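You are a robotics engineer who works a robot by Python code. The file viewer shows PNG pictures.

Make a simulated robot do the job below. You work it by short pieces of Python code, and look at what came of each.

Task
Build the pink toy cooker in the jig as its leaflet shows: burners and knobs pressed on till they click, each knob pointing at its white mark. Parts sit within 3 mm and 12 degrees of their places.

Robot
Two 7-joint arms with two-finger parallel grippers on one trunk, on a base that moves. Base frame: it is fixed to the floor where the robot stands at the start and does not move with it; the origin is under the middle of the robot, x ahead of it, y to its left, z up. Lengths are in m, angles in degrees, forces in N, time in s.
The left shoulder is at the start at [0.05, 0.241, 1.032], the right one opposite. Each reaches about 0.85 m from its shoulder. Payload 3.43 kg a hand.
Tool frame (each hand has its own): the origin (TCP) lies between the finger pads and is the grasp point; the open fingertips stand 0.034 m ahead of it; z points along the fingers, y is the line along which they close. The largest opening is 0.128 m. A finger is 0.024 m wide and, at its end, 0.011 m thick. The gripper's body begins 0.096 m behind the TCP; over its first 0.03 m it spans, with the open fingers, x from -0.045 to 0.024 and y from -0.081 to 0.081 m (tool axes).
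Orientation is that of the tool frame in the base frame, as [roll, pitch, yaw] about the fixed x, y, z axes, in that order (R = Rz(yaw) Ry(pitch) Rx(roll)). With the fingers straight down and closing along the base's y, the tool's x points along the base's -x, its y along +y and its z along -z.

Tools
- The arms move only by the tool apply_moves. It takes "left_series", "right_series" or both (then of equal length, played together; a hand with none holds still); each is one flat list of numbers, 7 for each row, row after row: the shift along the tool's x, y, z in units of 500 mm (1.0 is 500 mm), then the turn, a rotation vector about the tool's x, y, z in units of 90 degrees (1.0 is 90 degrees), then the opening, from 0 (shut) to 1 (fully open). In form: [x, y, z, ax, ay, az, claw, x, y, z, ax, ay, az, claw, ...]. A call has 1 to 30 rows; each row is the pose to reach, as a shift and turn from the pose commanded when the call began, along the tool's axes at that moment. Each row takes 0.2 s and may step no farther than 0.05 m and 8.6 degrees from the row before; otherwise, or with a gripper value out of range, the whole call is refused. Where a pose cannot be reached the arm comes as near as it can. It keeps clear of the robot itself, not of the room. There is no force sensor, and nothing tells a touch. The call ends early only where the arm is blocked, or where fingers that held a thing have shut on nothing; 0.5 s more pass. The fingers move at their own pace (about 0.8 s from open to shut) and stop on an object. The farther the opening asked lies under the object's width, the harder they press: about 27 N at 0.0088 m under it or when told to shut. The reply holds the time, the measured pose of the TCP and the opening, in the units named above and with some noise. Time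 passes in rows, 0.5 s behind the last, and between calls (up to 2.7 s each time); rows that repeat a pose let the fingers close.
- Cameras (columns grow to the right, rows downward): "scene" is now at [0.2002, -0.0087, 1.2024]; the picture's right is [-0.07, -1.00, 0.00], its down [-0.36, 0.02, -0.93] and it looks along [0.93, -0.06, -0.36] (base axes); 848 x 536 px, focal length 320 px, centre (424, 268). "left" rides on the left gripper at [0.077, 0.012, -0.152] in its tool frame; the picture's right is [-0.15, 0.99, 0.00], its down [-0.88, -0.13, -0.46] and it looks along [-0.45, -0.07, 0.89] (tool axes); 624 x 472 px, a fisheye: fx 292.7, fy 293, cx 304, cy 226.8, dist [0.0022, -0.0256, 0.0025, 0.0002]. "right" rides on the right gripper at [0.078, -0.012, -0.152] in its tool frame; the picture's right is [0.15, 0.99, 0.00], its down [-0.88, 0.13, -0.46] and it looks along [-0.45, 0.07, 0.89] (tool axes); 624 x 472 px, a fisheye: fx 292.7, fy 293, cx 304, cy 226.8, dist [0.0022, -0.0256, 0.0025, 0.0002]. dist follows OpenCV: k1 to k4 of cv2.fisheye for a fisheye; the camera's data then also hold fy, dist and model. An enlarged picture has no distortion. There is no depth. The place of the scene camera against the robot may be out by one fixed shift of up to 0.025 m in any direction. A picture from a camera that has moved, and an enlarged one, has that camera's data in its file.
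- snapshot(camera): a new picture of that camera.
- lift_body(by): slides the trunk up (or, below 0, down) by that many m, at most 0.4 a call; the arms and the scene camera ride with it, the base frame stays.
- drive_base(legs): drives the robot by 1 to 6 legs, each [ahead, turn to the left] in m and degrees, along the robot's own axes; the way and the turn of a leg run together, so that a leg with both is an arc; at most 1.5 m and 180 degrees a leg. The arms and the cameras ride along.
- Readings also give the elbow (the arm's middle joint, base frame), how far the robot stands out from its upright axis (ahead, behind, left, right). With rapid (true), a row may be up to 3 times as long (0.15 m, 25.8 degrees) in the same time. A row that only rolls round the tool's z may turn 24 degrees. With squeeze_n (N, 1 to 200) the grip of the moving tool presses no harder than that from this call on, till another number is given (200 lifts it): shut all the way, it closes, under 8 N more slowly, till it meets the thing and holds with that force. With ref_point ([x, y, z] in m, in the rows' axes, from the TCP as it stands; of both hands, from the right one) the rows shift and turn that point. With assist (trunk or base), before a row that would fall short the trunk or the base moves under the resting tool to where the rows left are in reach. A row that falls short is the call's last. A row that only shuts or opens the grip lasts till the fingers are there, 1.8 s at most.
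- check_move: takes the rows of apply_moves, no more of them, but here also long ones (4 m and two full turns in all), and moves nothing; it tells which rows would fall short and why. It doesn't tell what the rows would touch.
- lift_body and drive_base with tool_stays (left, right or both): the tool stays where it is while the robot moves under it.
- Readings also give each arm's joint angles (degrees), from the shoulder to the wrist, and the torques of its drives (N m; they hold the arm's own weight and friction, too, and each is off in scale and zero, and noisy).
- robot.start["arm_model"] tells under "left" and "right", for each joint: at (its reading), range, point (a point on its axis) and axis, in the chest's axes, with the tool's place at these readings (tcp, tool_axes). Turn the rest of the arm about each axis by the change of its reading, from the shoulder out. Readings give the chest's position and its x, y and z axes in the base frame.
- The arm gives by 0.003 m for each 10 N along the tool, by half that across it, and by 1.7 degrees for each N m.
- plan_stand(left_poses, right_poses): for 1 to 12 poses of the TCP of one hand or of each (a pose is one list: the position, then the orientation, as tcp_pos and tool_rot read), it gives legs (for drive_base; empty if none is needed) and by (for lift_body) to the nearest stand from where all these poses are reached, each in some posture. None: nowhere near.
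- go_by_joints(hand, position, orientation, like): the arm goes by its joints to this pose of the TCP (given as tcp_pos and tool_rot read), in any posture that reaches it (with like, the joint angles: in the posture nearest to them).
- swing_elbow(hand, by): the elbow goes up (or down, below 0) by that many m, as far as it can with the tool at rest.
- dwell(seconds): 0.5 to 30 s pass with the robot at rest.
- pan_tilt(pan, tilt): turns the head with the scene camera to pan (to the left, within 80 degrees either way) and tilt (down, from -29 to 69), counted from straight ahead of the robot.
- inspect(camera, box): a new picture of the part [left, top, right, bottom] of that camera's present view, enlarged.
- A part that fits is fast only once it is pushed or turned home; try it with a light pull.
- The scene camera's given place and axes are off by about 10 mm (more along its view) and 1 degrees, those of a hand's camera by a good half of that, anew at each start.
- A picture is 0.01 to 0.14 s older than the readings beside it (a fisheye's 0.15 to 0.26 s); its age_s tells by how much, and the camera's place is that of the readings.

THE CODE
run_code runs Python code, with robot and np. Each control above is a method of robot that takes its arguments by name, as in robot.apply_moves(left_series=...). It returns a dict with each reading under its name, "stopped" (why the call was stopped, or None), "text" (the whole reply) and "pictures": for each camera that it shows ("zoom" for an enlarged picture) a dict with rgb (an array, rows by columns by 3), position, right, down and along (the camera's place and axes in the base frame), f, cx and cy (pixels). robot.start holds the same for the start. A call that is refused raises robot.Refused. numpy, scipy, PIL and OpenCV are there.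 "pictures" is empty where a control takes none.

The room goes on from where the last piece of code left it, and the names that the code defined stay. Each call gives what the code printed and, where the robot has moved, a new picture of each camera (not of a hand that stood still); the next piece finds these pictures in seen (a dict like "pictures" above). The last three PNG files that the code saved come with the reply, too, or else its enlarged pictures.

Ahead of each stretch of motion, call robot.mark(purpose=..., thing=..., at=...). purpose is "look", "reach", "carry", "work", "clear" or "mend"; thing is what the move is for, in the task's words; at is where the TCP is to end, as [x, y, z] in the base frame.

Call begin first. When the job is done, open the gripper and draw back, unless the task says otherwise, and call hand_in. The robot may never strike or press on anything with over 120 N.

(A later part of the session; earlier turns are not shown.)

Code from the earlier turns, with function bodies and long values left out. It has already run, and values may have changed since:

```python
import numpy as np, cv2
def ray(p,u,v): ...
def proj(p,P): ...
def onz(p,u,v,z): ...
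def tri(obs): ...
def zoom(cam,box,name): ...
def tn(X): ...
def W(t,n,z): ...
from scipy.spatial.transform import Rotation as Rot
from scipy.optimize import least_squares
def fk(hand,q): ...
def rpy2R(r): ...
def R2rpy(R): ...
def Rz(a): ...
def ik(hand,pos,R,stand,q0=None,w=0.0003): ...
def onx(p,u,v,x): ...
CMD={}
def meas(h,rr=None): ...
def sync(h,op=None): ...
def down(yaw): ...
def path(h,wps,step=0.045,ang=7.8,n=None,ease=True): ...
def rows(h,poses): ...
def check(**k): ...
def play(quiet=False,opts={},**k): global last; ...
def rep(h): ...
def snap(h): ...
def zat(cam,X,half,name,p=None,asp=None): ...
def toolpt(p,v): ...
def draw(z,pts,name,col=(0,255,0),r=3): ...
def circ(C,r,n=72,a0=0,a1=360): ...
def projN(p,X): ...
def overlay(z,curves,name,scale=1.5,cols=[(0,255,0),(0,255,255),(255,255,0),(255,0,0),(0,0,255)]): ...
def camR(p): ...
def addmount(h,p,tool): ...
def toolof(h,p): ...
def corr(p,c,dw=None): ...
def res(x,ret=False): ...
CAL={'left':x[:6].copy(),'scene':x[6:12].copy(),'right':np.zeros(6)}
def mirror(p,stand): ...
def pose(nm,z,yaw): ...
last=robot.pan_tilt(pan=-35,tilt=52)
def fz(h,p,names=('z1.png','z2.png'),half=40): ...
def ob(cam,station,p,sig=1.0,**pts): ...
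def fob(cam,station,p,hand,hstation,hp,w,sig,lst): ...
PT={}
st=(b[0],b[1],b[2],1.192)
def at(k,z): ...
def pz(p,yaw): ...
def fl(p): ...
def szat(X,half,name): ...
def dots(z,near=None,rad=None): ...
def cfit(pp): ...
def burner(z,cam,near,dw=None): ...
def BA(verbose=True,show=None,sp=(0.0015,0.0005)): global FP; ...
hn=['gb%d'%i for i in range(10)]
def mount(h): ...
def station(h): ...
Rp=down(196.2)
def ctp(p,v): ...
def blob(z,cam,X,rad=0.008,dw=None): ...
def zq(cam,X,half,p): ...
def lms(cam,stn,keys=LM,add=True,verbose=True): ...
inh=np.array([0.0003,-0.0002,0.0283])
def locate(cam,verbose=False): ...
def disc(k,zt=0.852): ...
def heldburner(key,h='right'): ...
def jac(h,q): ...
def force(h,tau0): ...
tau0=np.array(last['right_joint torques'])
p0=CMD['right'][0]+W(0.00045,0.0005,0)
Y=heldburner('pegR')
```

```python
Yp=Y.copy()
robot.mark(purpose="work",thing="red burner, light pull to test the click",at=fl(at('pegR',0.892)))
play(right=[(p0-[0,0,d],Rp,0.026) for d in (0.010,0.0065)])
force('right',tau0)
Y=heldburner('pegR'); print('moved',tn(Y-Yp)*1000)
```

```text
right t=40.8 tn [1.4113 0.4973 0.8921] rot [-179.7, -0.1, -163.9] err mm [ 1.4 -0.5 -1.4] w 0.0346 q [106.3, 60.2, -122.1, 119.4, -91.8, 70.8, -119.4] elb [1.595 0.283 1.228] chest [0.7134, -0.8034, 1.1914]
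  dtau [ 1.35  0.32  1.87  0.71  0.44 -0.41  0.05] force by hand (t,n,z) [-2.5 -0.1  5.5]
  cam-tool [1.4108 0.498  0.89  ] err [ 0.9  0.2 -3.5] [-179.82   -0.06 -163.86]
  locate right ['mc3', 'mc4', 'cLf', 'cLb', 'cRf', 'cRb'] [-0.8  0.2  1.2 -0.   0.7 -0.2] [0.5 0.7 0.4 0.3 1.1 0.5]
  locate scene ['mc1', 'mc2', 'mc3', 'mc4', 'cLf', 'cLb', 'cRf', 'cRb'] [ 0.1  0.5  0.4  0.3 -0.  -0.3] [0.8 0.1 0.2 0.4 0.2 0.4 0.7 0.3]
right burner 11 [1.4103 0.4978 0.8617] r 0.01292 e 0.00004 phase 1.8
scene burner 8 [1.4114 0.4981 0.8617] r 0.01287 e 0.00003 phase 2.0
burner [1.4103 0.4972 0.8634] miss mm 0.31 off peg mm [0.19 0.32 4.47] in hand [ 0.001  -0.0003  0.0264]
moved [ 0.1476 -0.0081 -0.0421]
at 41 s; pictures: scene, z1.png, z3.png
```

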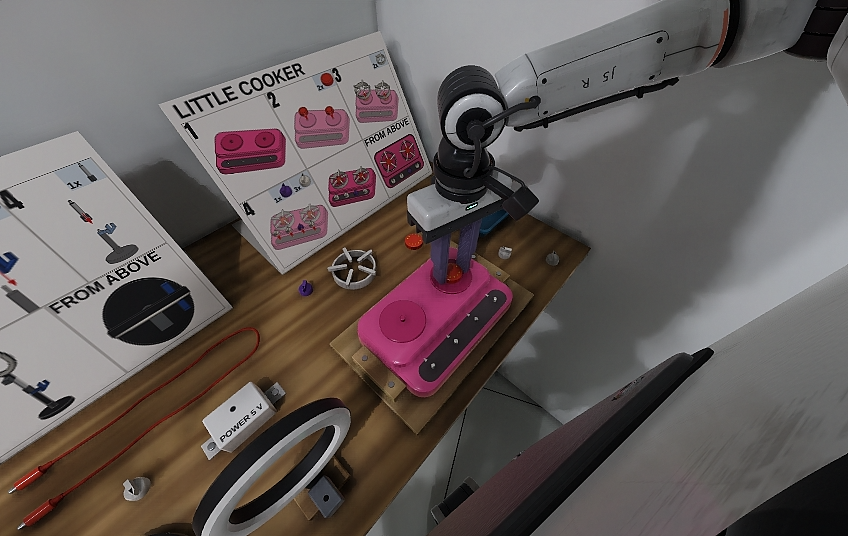

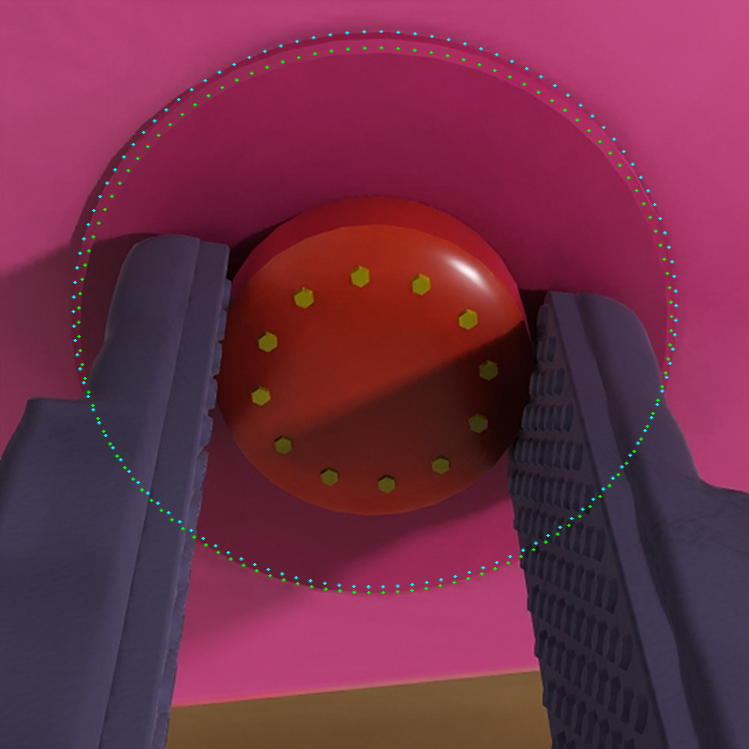

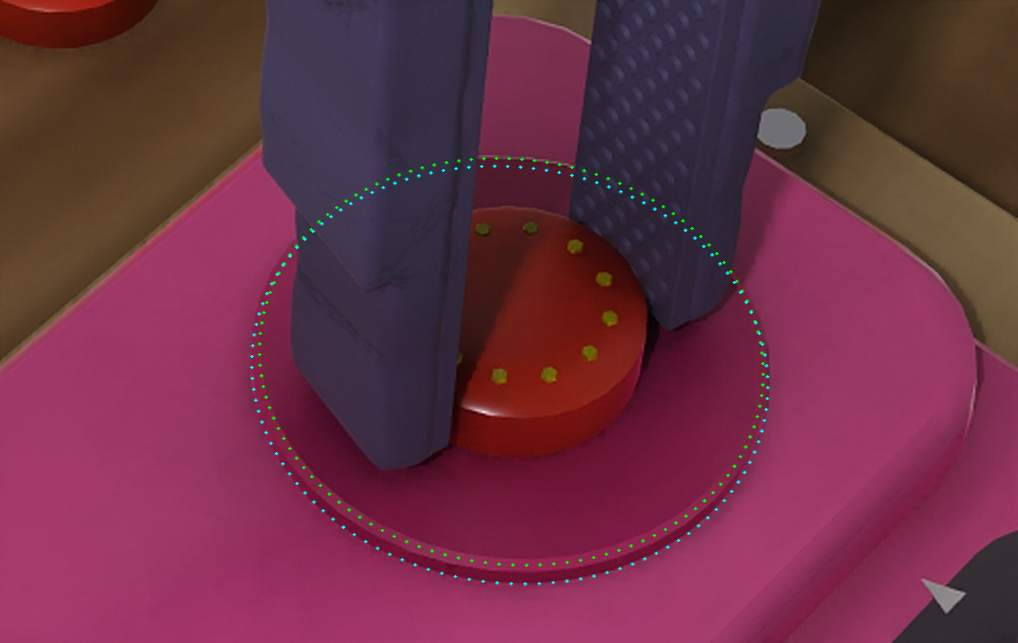

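```python
robot.mark(purpose="clear",thing="red burner on the right peg",at=fl(at('pegR',0.92)))
pn=p0-[0,0,0.0085]
play(right=[(pn,Rp,0.054),(pn,Rp,0.054)],quiet=True)
print(last['right_gripper_width'])
robot.mark(purpose="reach",thing="second red burner",at=fl(at('red1',0.836)))
tg=at('red1',0.836)+W(0,0.001,0)
pl=path('right',[(pn+W(0.002,0.006,0.028),Rp),(W(1.44,0.585,0.915),Rp),(tg+W(-0.001,-0.003,0.035),Rp),(tg,Rp)],step=0.035)
pl+=[(tg,Rp,0.026),(tg,Rp,0.026)]
print([tn(p_[0]).round(3) for p_ in pl]); print(check(right=pl))
assert last['right_gripper_width']>0.048
play(right=pl)
B5=station('right')
B5r=zat('right',PT['red1'],50,'z1.png',corr(B5,CAL['right']))
SB5=szat(at('red1',0.82),45,'z3.png')
a=burner(B5r,'right',PT['red1']);burner(SB5,'scene',PT['red1']);
print('in hand',B5['ctool'][1].T@(a[1]-B5['ctool'][0]))
```

```text
0.0545
[array([1.411, 0.501, 0.914]), array([1.416, 0.515, 0.919]), array([1.426, 0.546, 0.918]), array([1.438, 0.578, 0.916]), array([1.446, 0.602, 0.906]), array([1.452, 0.622, 0.879]), array([1.454, 0.626, 0.852]), array([1.454, 0.627, 0.836]), array([1.454, 0.627, 0.836]), array([1.454, 0.627, 0.836])]
every row is in reach
right t=44.3 tn [1.4534 0.6273 0.8365] rot [-179.7, -0.1, -163.9] err mm [-0.9  0.2  0.5] w 0.0342 q [94.3, 42.0, -119.3, 81.2, -82.3, 64.8, -139.9] elb [1.547 0.37  1.202] chest [0.7123, -0.8027, 1.1916]
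  cam-tool [1.4524 0.6267 0.8363] err [-1.9 -0.4  0.3] [-179.81   -0.19 -163.84]
right burner 10 [1.4522 0.6257 0.8081] r 0.01302 e 0.00003 phase 1.2
scene burner 9 [1.4537 0.6267 0.8081] r 0.01284 e 0.00006 phase 1.3
in hand [ 0.0009 -0.      0.0282]
at 44 s; pictures: scene, right, z1.png, z3.png
```

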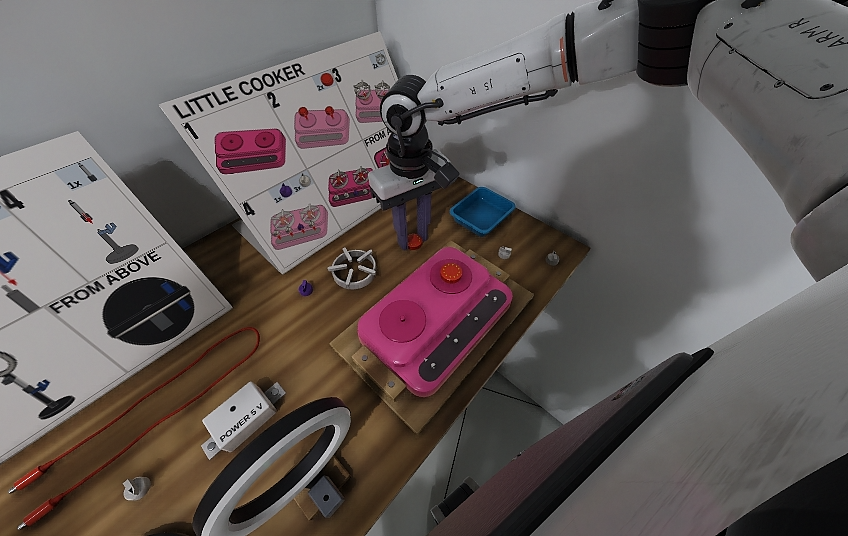

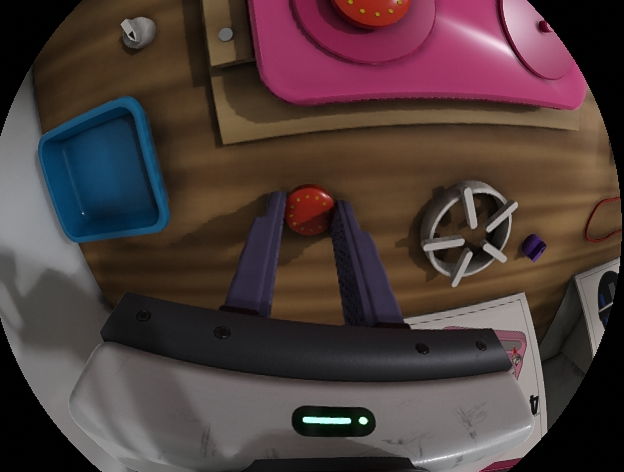

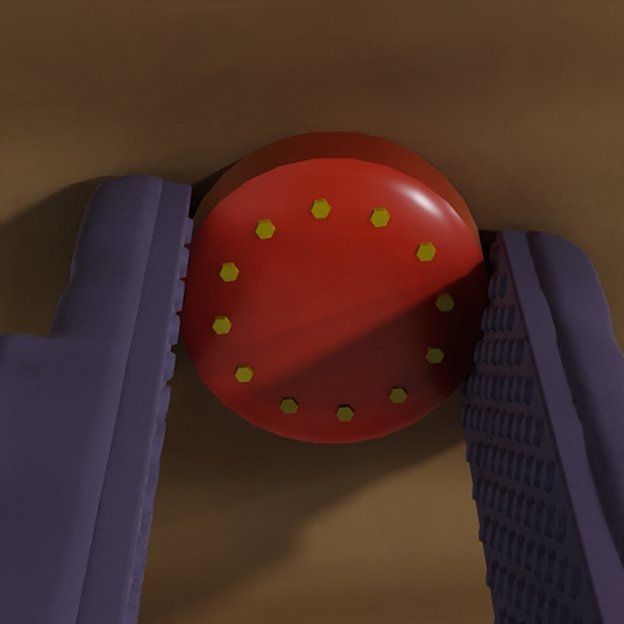

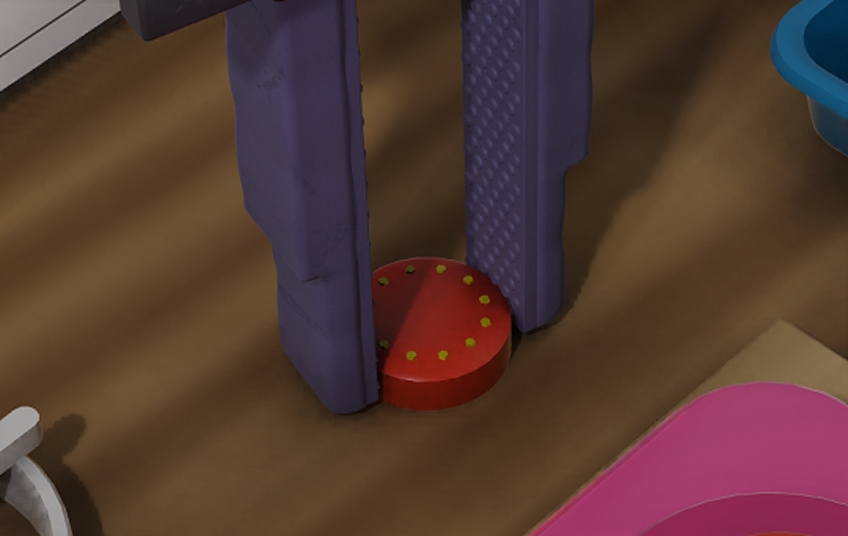

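```python
B5g=zoom('right',[405,160,565,300],'z2.png')
inh=np.array([0.0013,0.0,0.0272])
robot.mark(purpose="carry",thing="second red burner, to the left peg",at=fl(at('pegL',0.891)))
Rp=down(196.8)
hv=at('pegL',0.902)-Rp@np.array([inh[0],inh[1],0])
pl=path('right',[(CMD['right'][0]+W(-0.006,-0.003,0.045),Rp),(W(1.385,0.57,0.925),Rp),(hv+W(0.005,0.004,0.017),Rp),(hv,Rp)],step=0.04)
print([tn(p_[0]).round(3) for p_ in pl]);print(len(pl),check(right=pl))
play(right=pl)
Y=heldburner('pegL')
```

```text
[array([1.452, 0.626, 0.861]), array([1.444, 0.621, 0.891]), array([1.419, 0.6  , 0.913]), array([1.389, 0.573, 0.925]), array([1.358, 0.548, 0.925]), array([1.325, 0.521, 0.923]), array([1.302, 0.503, 0.919]), array([1.297, 0.498, 0.902])]
8 every row is in reach
right t=46.3 tn [1.2999 0.4982 0.9035] rot [-179.9, -0.1, -163.2] err mm [ 3.3 -0.2  1.5] w 0.0342 q [105.8, 42.0, -118.5, 122.9, -89.4, 69.0, -99.3] elb [1.543 0.366 1.249] chest [0.7129, -0.8033, 1.1902]
  cam-tool [1.2987 0.4991 0.9011] err [ 2.1  0.7 -0.9] [-179.91   -0.19 -163.28]
  locate right ['mc2', 'mc3', 'cLf', 'cLb', 'cRf', 'cRb'] [-0.1 -0.9  1.4  2.4  0.1  3.8] [0.4 0.9 0.2 0.3 0.3 0.4]
  locate scene ['mc1', 'mc2', 'mc3', 'mc4', 'cLb', 'cRf', 'cRb'] [-0.1  0.5  0.1  0.4  0.1 -0.5] [0.4 0.4 0.2 0.5 0.7 0.3 0.7]
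right burner 10 [1.2998 0.5017 0.8739] r 0.01322 e 0.00004 phase 1.9
scene burner 10 [1.2989 0.4989 0.8739] r 0.01282 e 0.00004 phase 1.9
burner [1.2997 0.5008 0.8727] miss mm 2.54 off peg mm [ 3.48  3.68 13.79] in hand [0.0003 0.0001 0.0323]
at 46 s; pictures: scene, right, z2.png, z1.png, z3.png
```

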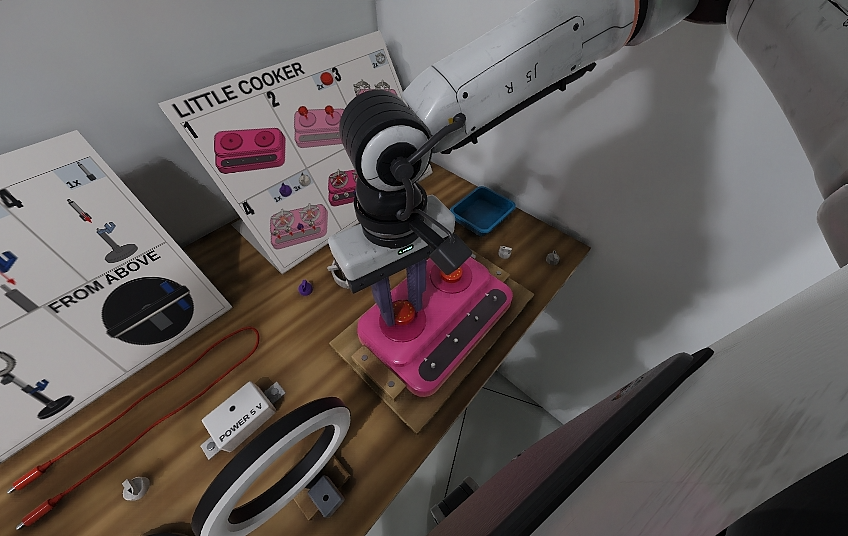

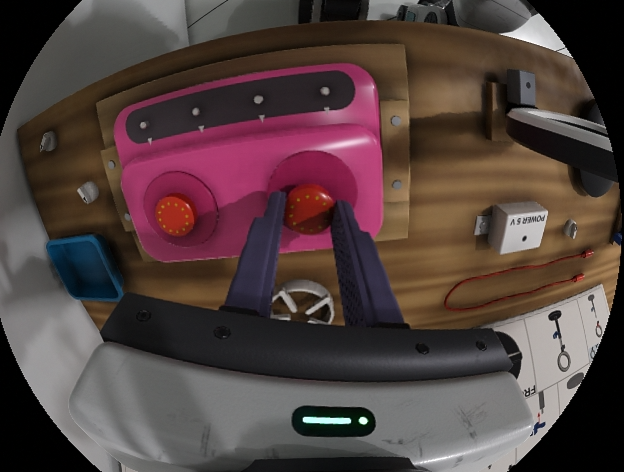

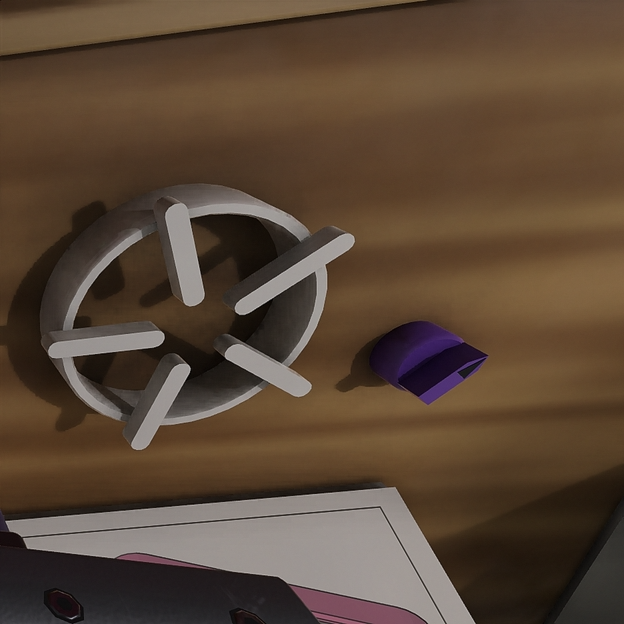

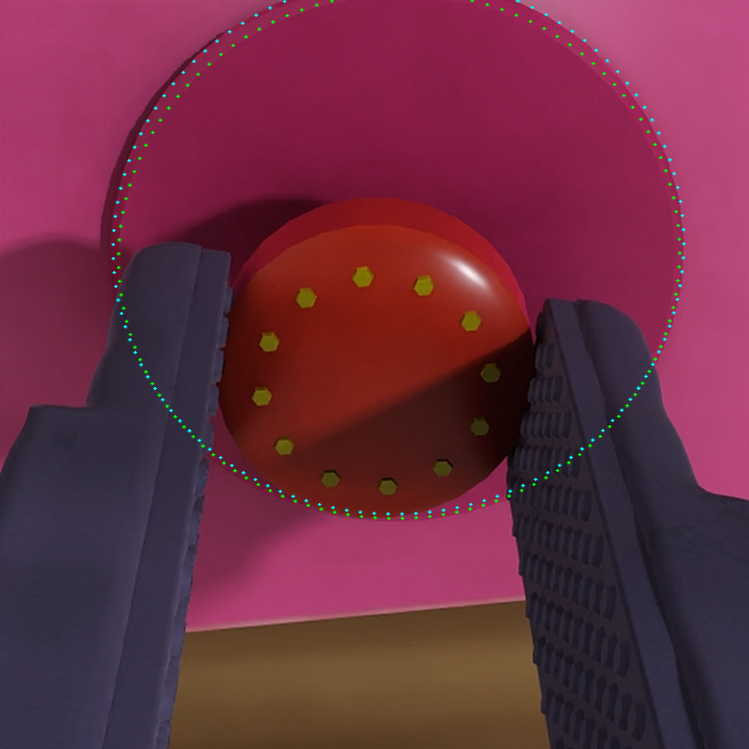

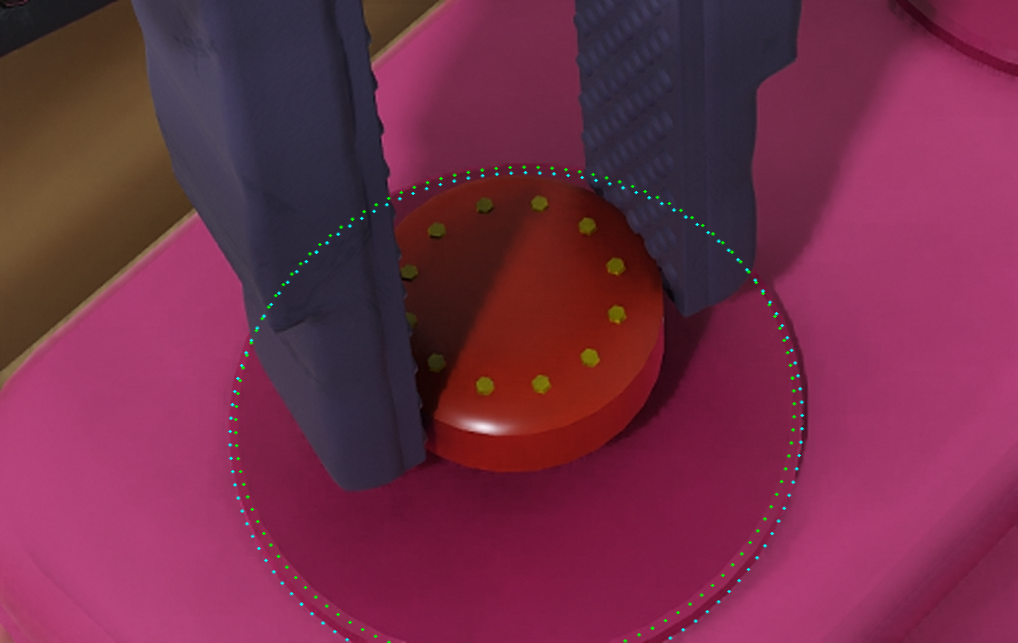

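```python
print(snap('right')['age_s'],snap('scene')['age_s'])
Y=heldburner('pegL')
```

```text
0.21 0.032
  cam-tool [1.2987 0.4991 0.9011] err [ 2.1  0.7 -0.9] [-179.91   -0.19 -163.28]
  locate right ['mc2', 'mc3', 'cLf', 'cLb', 'cRf', 'cRb'] [-0.1 -0.9  1.4  2.4  0.1  3.8] [0.4 0.9 0.2 0.3 0.3 0.4]
  locate scene ['mc1', 'mc2', 'mc3', 'mc4', 'cLb', 'cRf', 'cRb'] [-0.1  0.5  0.1  0.3  0.1 -0.5] [0.3 0.4 0.2 0.5 0.7 0.4 0.7]
right burner 10 [1.2998 0.5016 0.8739] r 0.01322 e 0.00004 phase 1.9
scene burner 10 [1.2989 0.4989 0.8739] r 0.01282 e 0.00004 phase 1.9
burner [1.2997 0.5008 0.8727] miss mm 2.54 off peg mm [ 3.48  3.67 13.8 ] in hand [0.0003 0.0001 0.0323]
at 46 s; pictures: z1.png, z3.png
```

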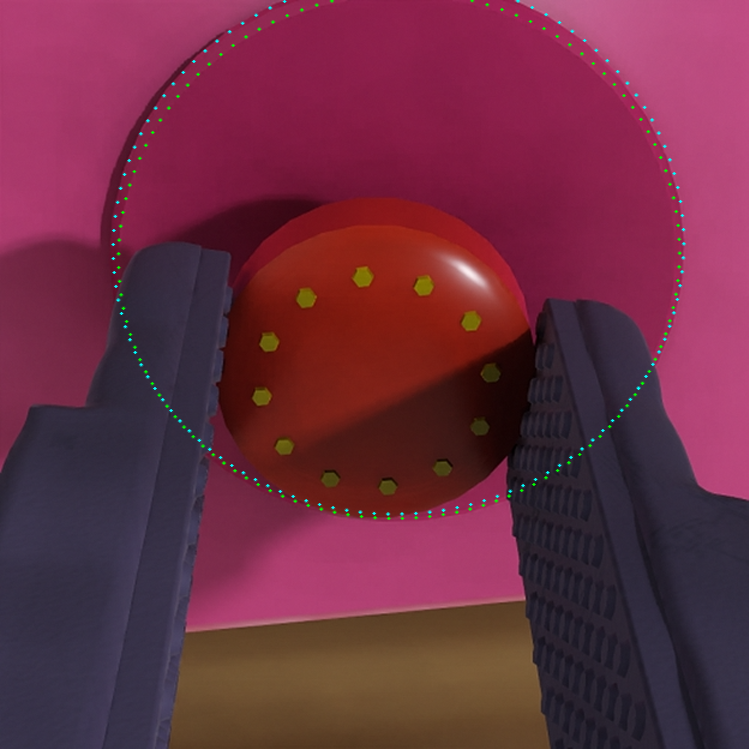

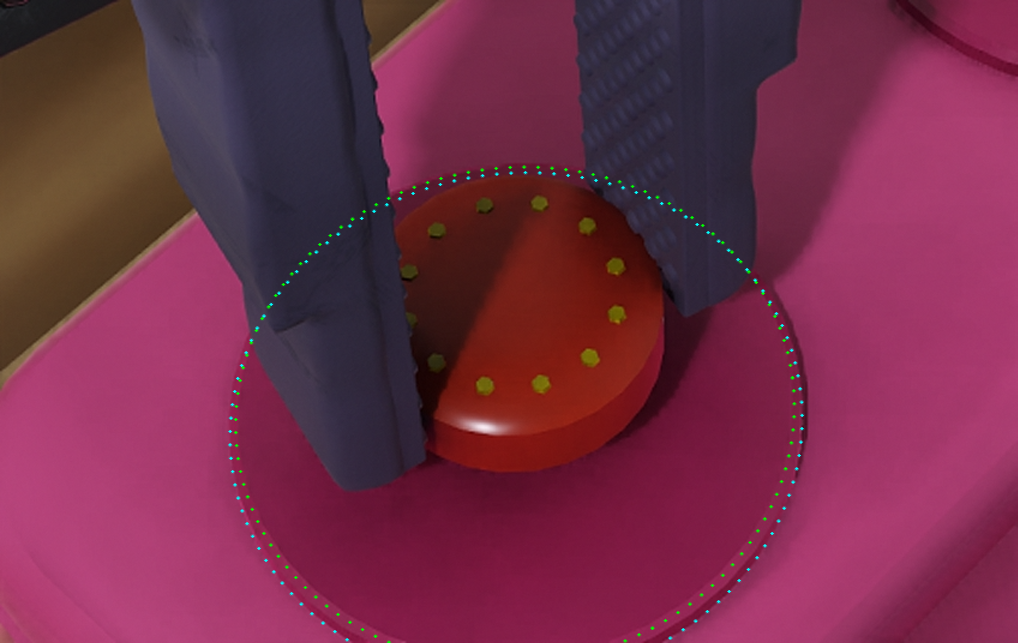

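```python
last=robot.dwell(seconds=0.5); rep('right')
Y=heldburner('pegL')
```

```text
right t=46.8 tn [1.3001 0.4985 0.9039] rot [-179.9, -0.1, -163.2] err mm [3.5 0.1 1.9] w 0.0342 q [105.9, 42.1, -118.5, 122.9, -89.4, 69.0, -99.4] elb [1.546 0.366 1.246] chest [0.7128, -0.8033, 1.1902]
  cam-tool [1.2989 0.4994 0.9016] err [ 2.3  1.  -0.4] [-179.96   -0.16 -163.29]
  locate right ['mc2', 'mc3', 'mc4', 'cLf', 'cLb', 'cRf', 'cRb'] [ 1.1  0.8  2.   1.1  0.3 -0.4] [0.2 0.8 0.7 0.1 0.2 0.2 1. ]
  locate scene ['mc1', 'mc2', 'mc3', 'mc4', 'cLb', 'cRf', 'cRb'] [-0.1  0.5  0.1  0.3  0.  -0.4] [0.3 0.3 0.3 0.5 0.7 0.4 0.6]
right burner 10 [1.2985 0.4989 0.8744] r 0.01291 e 0.00003 phase 1.9
scene burner 10 [1.2991 0.4993 0.8744] r 0.01283 e 0.00005 phase 1.9
burner [1.2985 0.4984 0.8759] miss mm 0.37 off peg mm [ 2.25  1.22 17.02] in hand [0.0022 0.0002 0.0253]
at 47 s; pictures: scene, z1.png, z3.png
```

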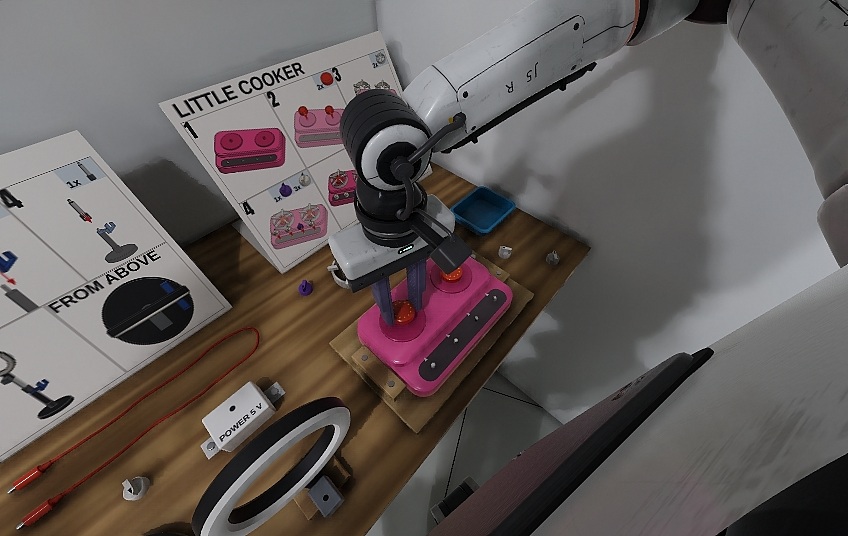

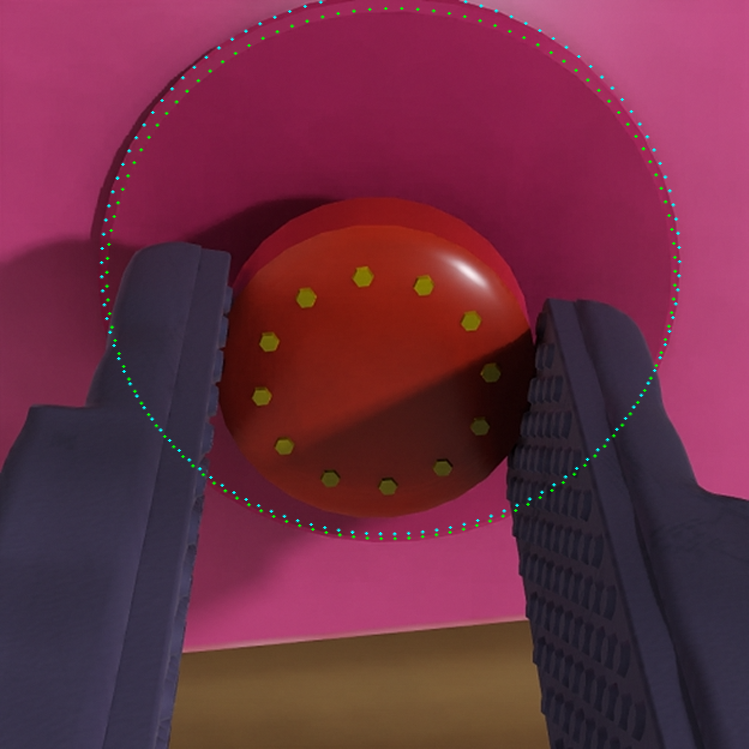

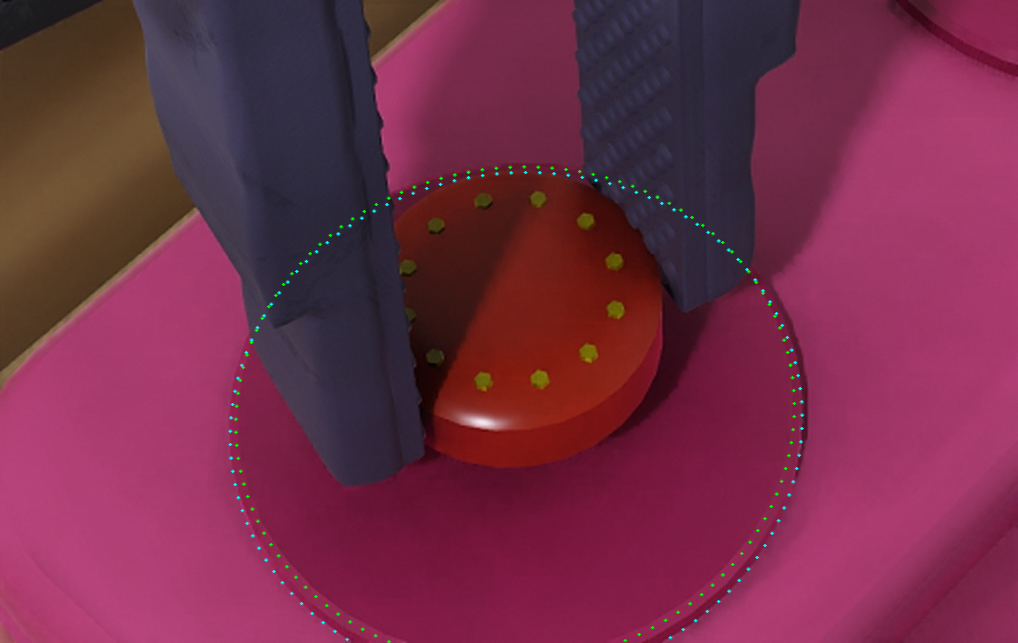

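```python
p0=CMD['right'][0]+W(-0.0021,-0.0009,-0.004)
play(right=[(p0+[0,0,0.001],Rp,0.026),(p0,Rp,0.026)])
Y=heldburner('pegL')
off=tn(Y-PT['pegL'])-[0.0001,0.0003,0]
tau0=np.array(last['right_joint torques'])
if np.hypot(*off[:2])<0.001:
    robot.mark(purpose="work",thing="red burner, pressed on the left peg",at=fl(at('pegL',0.89)))
    dz=Y[2]-0.8634
    p0=CMD['right'][0]-W(off[0],off[1],0)*0.8
    play(right=[(p0-[0,0,d],Rp,0.026) for d in (0.0015,0.0045,0.008,dz+0.003,dz+0.0066)])
    force('right',tau0)
    Y=heldburner('pegL')
```

```text
right t=47.5 tn [1.2955 0.497  0.8993] rot [-179.9, -0.1, -163.2] err mm [ 1.  -0.6  1.3] w 0.0342 q [105.3, 41.5, -118.7, 123.2, -90.2, 68.6, -98.3] elb [1.546 0.371 1.247] chest [0.7128, -0.8033, 1.1902]
  cam-tool [1.295  0.4979 0.898 ] err [ 0.6  0.3 -0. ] [-179.95   -0.1  -163.22]
  locate right ['mc2', 'mc3', 'mc4', 'cLf', 'cLb', 'cRf', 'cRb'] [ 0.5  0.4 -0.1  1.8  0.1 -0.7] [0.4 0.5 0.6 0.2 0.3 0.4 0.8]
  locate scene ['mc1', 'mc2', 'mc3', 'mc4', 'cLb', 'cRf', 'cRb'] [ 0.1  0.5  0.   0.3  0.1 -0.3] [0.3 0.4 0.4 0.4 0.6 0.4 0.5]
right burner 10 [1.2956 0.4977 0.8708] r 0.01290 e 0.00004 phase 1.8
scene burner 10 [1.2952 0.4968 0.8708] r 0.01283 e 0.00004 phase 1.9
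burner [1.2956 0.4976 0.8701] miss mm 0.82 off peg mm [-0.66  0.42 11.18] in hand [ 0.0019 -0.0001  0.0272]
right t=48.9 tn [1.2967 0.4975 0.8903] rot [-179.5, -0.1, -163.1] err mm [1.6 0.  5.6] w 0.0342 q [105.0, 40.4, -120.3, 122.4, -91.1, 67.3, -98.1] elb [1.54  0.374 1.244] chest [0.7117, -0.8042, 1.1904]
  dtau [-3.6  -1.25 -2.26  0.24  0.05 -1.45 -0.03] force by hand (t,n,z) [ -5.4   2.2 -14.8]
  cam-tool [1.2962 0.4987 0.8903] err [1.1 1.3 5.6] [-179.48    0.05 -163.23]
  locate right ['mc2', 'mc3', 'mc4', 'cLf', 'cLb', 'cRf', 'cRb'] [ 0.8  1.7  0.5  0.9 -0.2 -1. ] [0.5 0.8 0.9 0.1 0.2 0.4 1.5]
  locate scene ['mc1', 'mc2', 'mc3', 'mc4', 'cLb', 'cRf', 'cRb'] [-0.2  0.6  0.1  0.3  0.1 -0.3] [0.3 0.4 0.4 0.7 0.7 0.3 0.9]
right burner 10 [1.2964 0.4973 0.8631] r 0.01288 e 0.00003 phase 2.0
scene burner 10 [1.2966 0.4975 0.8631] r 0.01284 e 0.00004 phase 2.0
burner [1.2964 0.4972 0.8635] miss mm 0.21 off peg mm [0.2  0.05 4.66] in hand [0.0023 0.     0.0258]
at 49 s; pictures: scene, right, z1.png, z3.png
```

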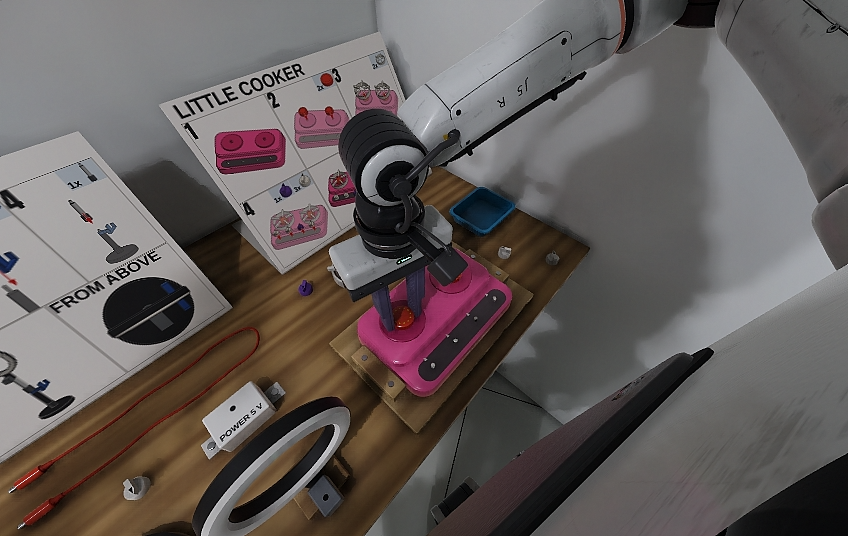

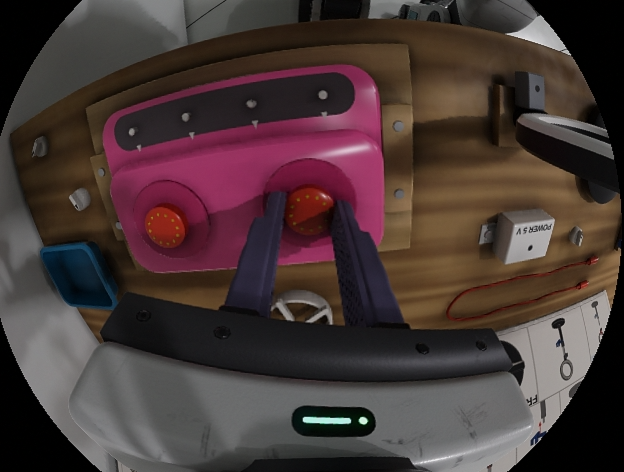

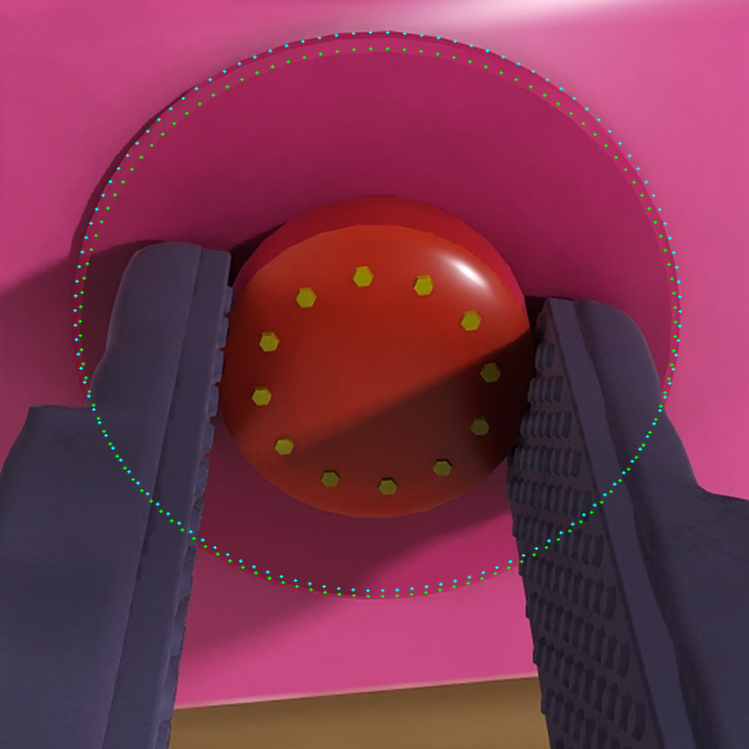

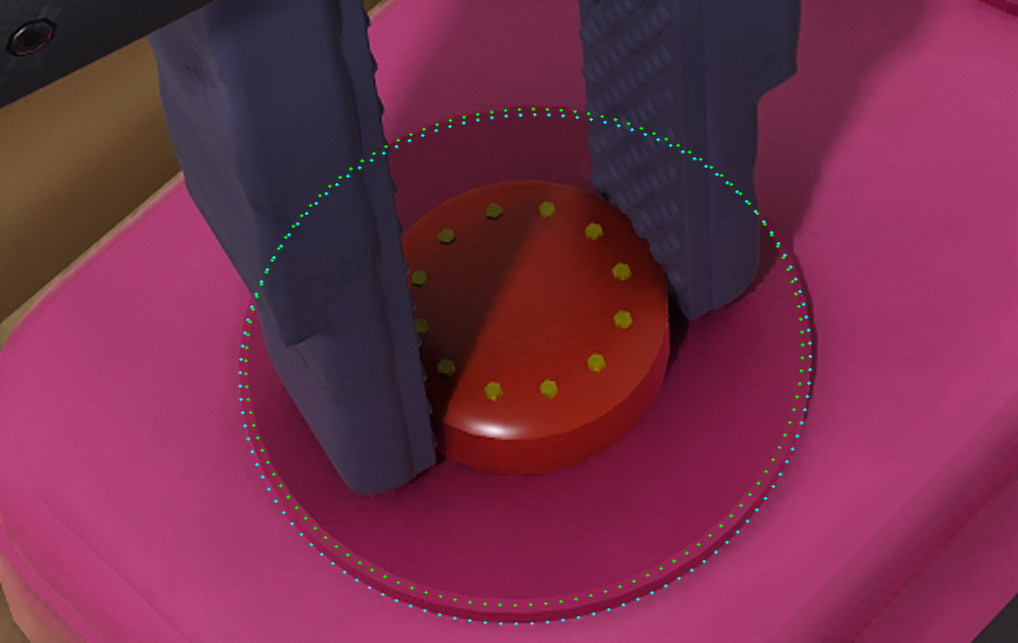

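```python
Yp=Y.copy(); pb=CMD['right'][0].copy()
robot.mark(purpose="work",thing="left red burner, light pull to test the click",at=fl(at('pegL',0.892)))
play(right=[(pb+[0,0,d],Rp,0.026) for d in (0.005,0.0082)])
force('right',tau0)
Y=heldburner('pegL'); print('moved',tn(Y-Yp)*1000)
G2=np.mean([PT[k] for k in hn],0); print(tn(G2),[round(np.degrees(np.arctan2(*(PT[k]-G2)[1::-1]))%72,1) for k in hn[:5]],[np.linalg.norm(PT[k]-G2).round(4) for k in hn])
```

```text
right t=49.5 tn [1.2969 0.4974 0.8903] rot [-179.6, 0.0, -163.1] err mm [ 1.8 -0.1 -2.6] w 0.0342 q [105.2, 40.7, -120.2, 122.9, -91.2, 67.4, -97.8] elb [1.54  0.37  1.248] chest [0.7131, -0.8042, 1.1899]
  dtau [ 1.19 -0.42  0.98  1.67  0.85 -0.11 -0.05] force by hand (t,n,z) [-1.9 -3.5  5.8]
  cam-tool [1.2974 0.4986 0.8899] err [ 2.3  1.2 -3.1] [-179.61    0.02 -163.22]
  locate right ['mc2', 'mc3', 'mc4', 'cLf', 'cLb', 'cRf', 'cRb'] [ 0.8  1.3  1.1  0.4  0.7 -0.5] [0.3 0.6 0.8 0.2 0.3 0.1 1.1]
  locate scene ['mc1', 'mc2', 'mc3', 'mc4', 'cLb', 'cRf', 'cRb'] [-0.1  0.4  0.2  0.3 -0.  -0.4] [0.3 0.1 0.3 0.5 0.4 0.3 0.5]
right burner 10 [1.2965 0.4975 0.8627] r 0.01292 e 0.00003 phase 2.0
scene burner 10 [1.2968 0.4976 0.8627] r 0.01284 e 0.00005 phase 2.0
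burner [1.2965 0.4972 0.8635] miss mm 0.16 off peg mm [0.27 0.05 4.59] in hand [0.0021 0.0001 0.0259]
moved [ 0.0695  0.0016 -0.0676]
[1.327  0.6576 0.8202] [np.float64(14.9), np.float64(15.2), np.float64(14.9), np.float64(14.5), np.float64(14.6)] [np.float64(0.043), np.float64(0.0433), np.float64(0.043), np.float64(0.0431), np.float64(0.0428), np.float64(0.0138), np.float64(0.0139), np.float64(0.0142), np.float64(0.0139), np.float64(0.0142)]
at 50 s; pictures: scene, z1.png, z3.png
```

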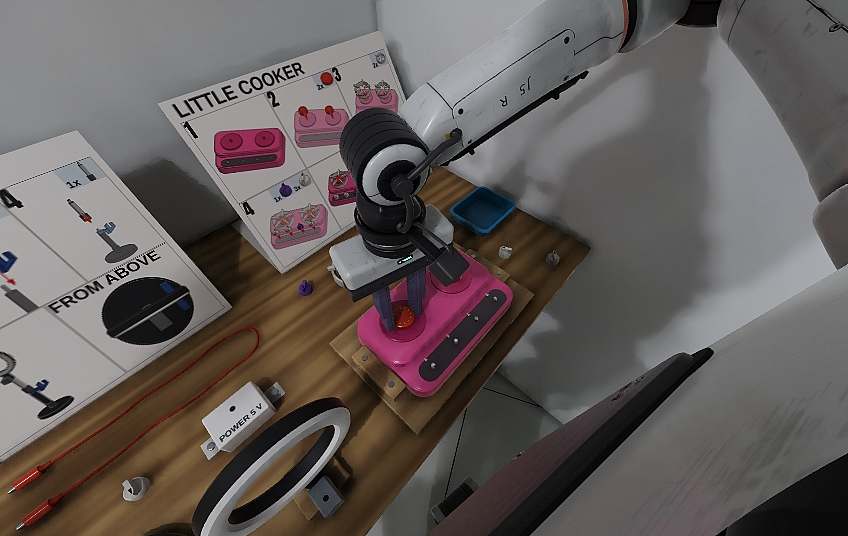

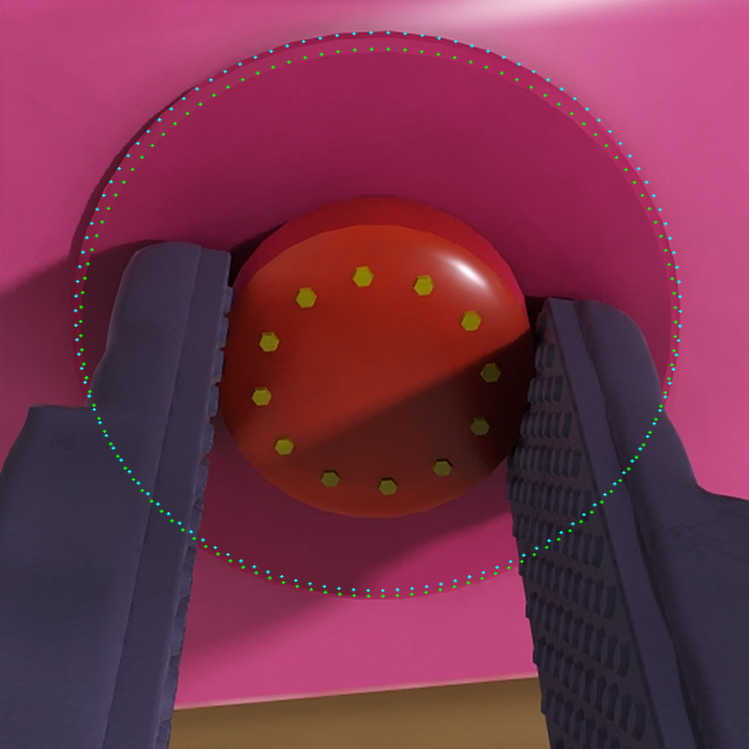

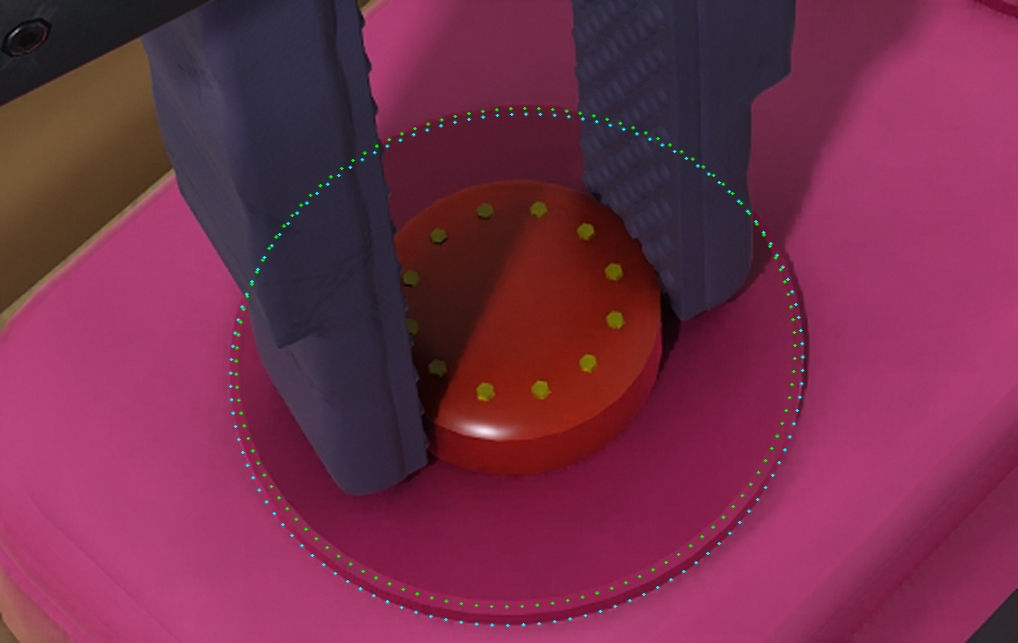

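```python
robot.mark(purpose="clear",thing="red burner on the left peg",at=fl(at('pegL',0.92)))
pn=pb+[0,0,0.006]
play(right=[(pn,Rp,0.06)],quiet=True)
print(last['right_gripper_width']); assert last['right_gripper_width']>0.045
Rg2=down(194.8); tg=np.array([G2[0],G2[1],0.838])+Rg2@np.array([0.0055,0,0])+W(0,0.0005,0)
robot.mark(purpose="reach",thing="white burner grate behind the cooker",at=fl(tg))
pl=path('right',[(pn+W(0.001,0.006,0.028),Rp,0.08),(W(1.315,0.60,0.915),Rg2,0.097),(tg+W(-0.001,-0.003,0.04),Rg2,0.097),(tg,Rg2,0.097)],step=0.035)
pl+=[(tg,Rg2,0.069),(tg,Rg2,0.069)]
print([tn(p_[0]).round(3) for p_ in pl]); print(check(right=pl))
play(right=pl)
B6=station('right')
B6r=zat('right',G2,100,'z1.png',corr(B6,CAL['right']))
SB6=szat(G2,55,'z3.png')
```

```text
0.0604
[array([1.295, 0.5  , 0.912]), array([1.298, 0.512, 0.919]), array([1.303, 0.54 , 0.918]), array([1.31 , 0.574, 0.917]), array([1.316, 0.603, 0.915]), array([1.321, 0.631, 0.901]), array([1.324, 0.649, 0.88 ]), array([1.325, 0.652, 0.854]), array([1.325, 0.653, 0.838]), array([1.325, 0.653, 0.838]), array([1.325, 0.653, 0.838])]
every row is in reach
right t=53.4 tn [1.3252 0.6502 0.8369] rot [-179.8, 0.0, -165.5] err mm [-0.2 -2.6 -1.1] w 0.0801 q [92.7, 26.7, -116.4, 81.3, -83.5, 65.8, -122.3] elb [1.485 0.426 1.195] chest [0.7114, -0.8021, 1.191]
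  cam-tool [1.325  0.6515 0.8363] err [-0.4 -1.4 -1.7] [-179.79    0.01 -165.48]
at 53 s; pictures: scene, right, z1.png, z3.png
```

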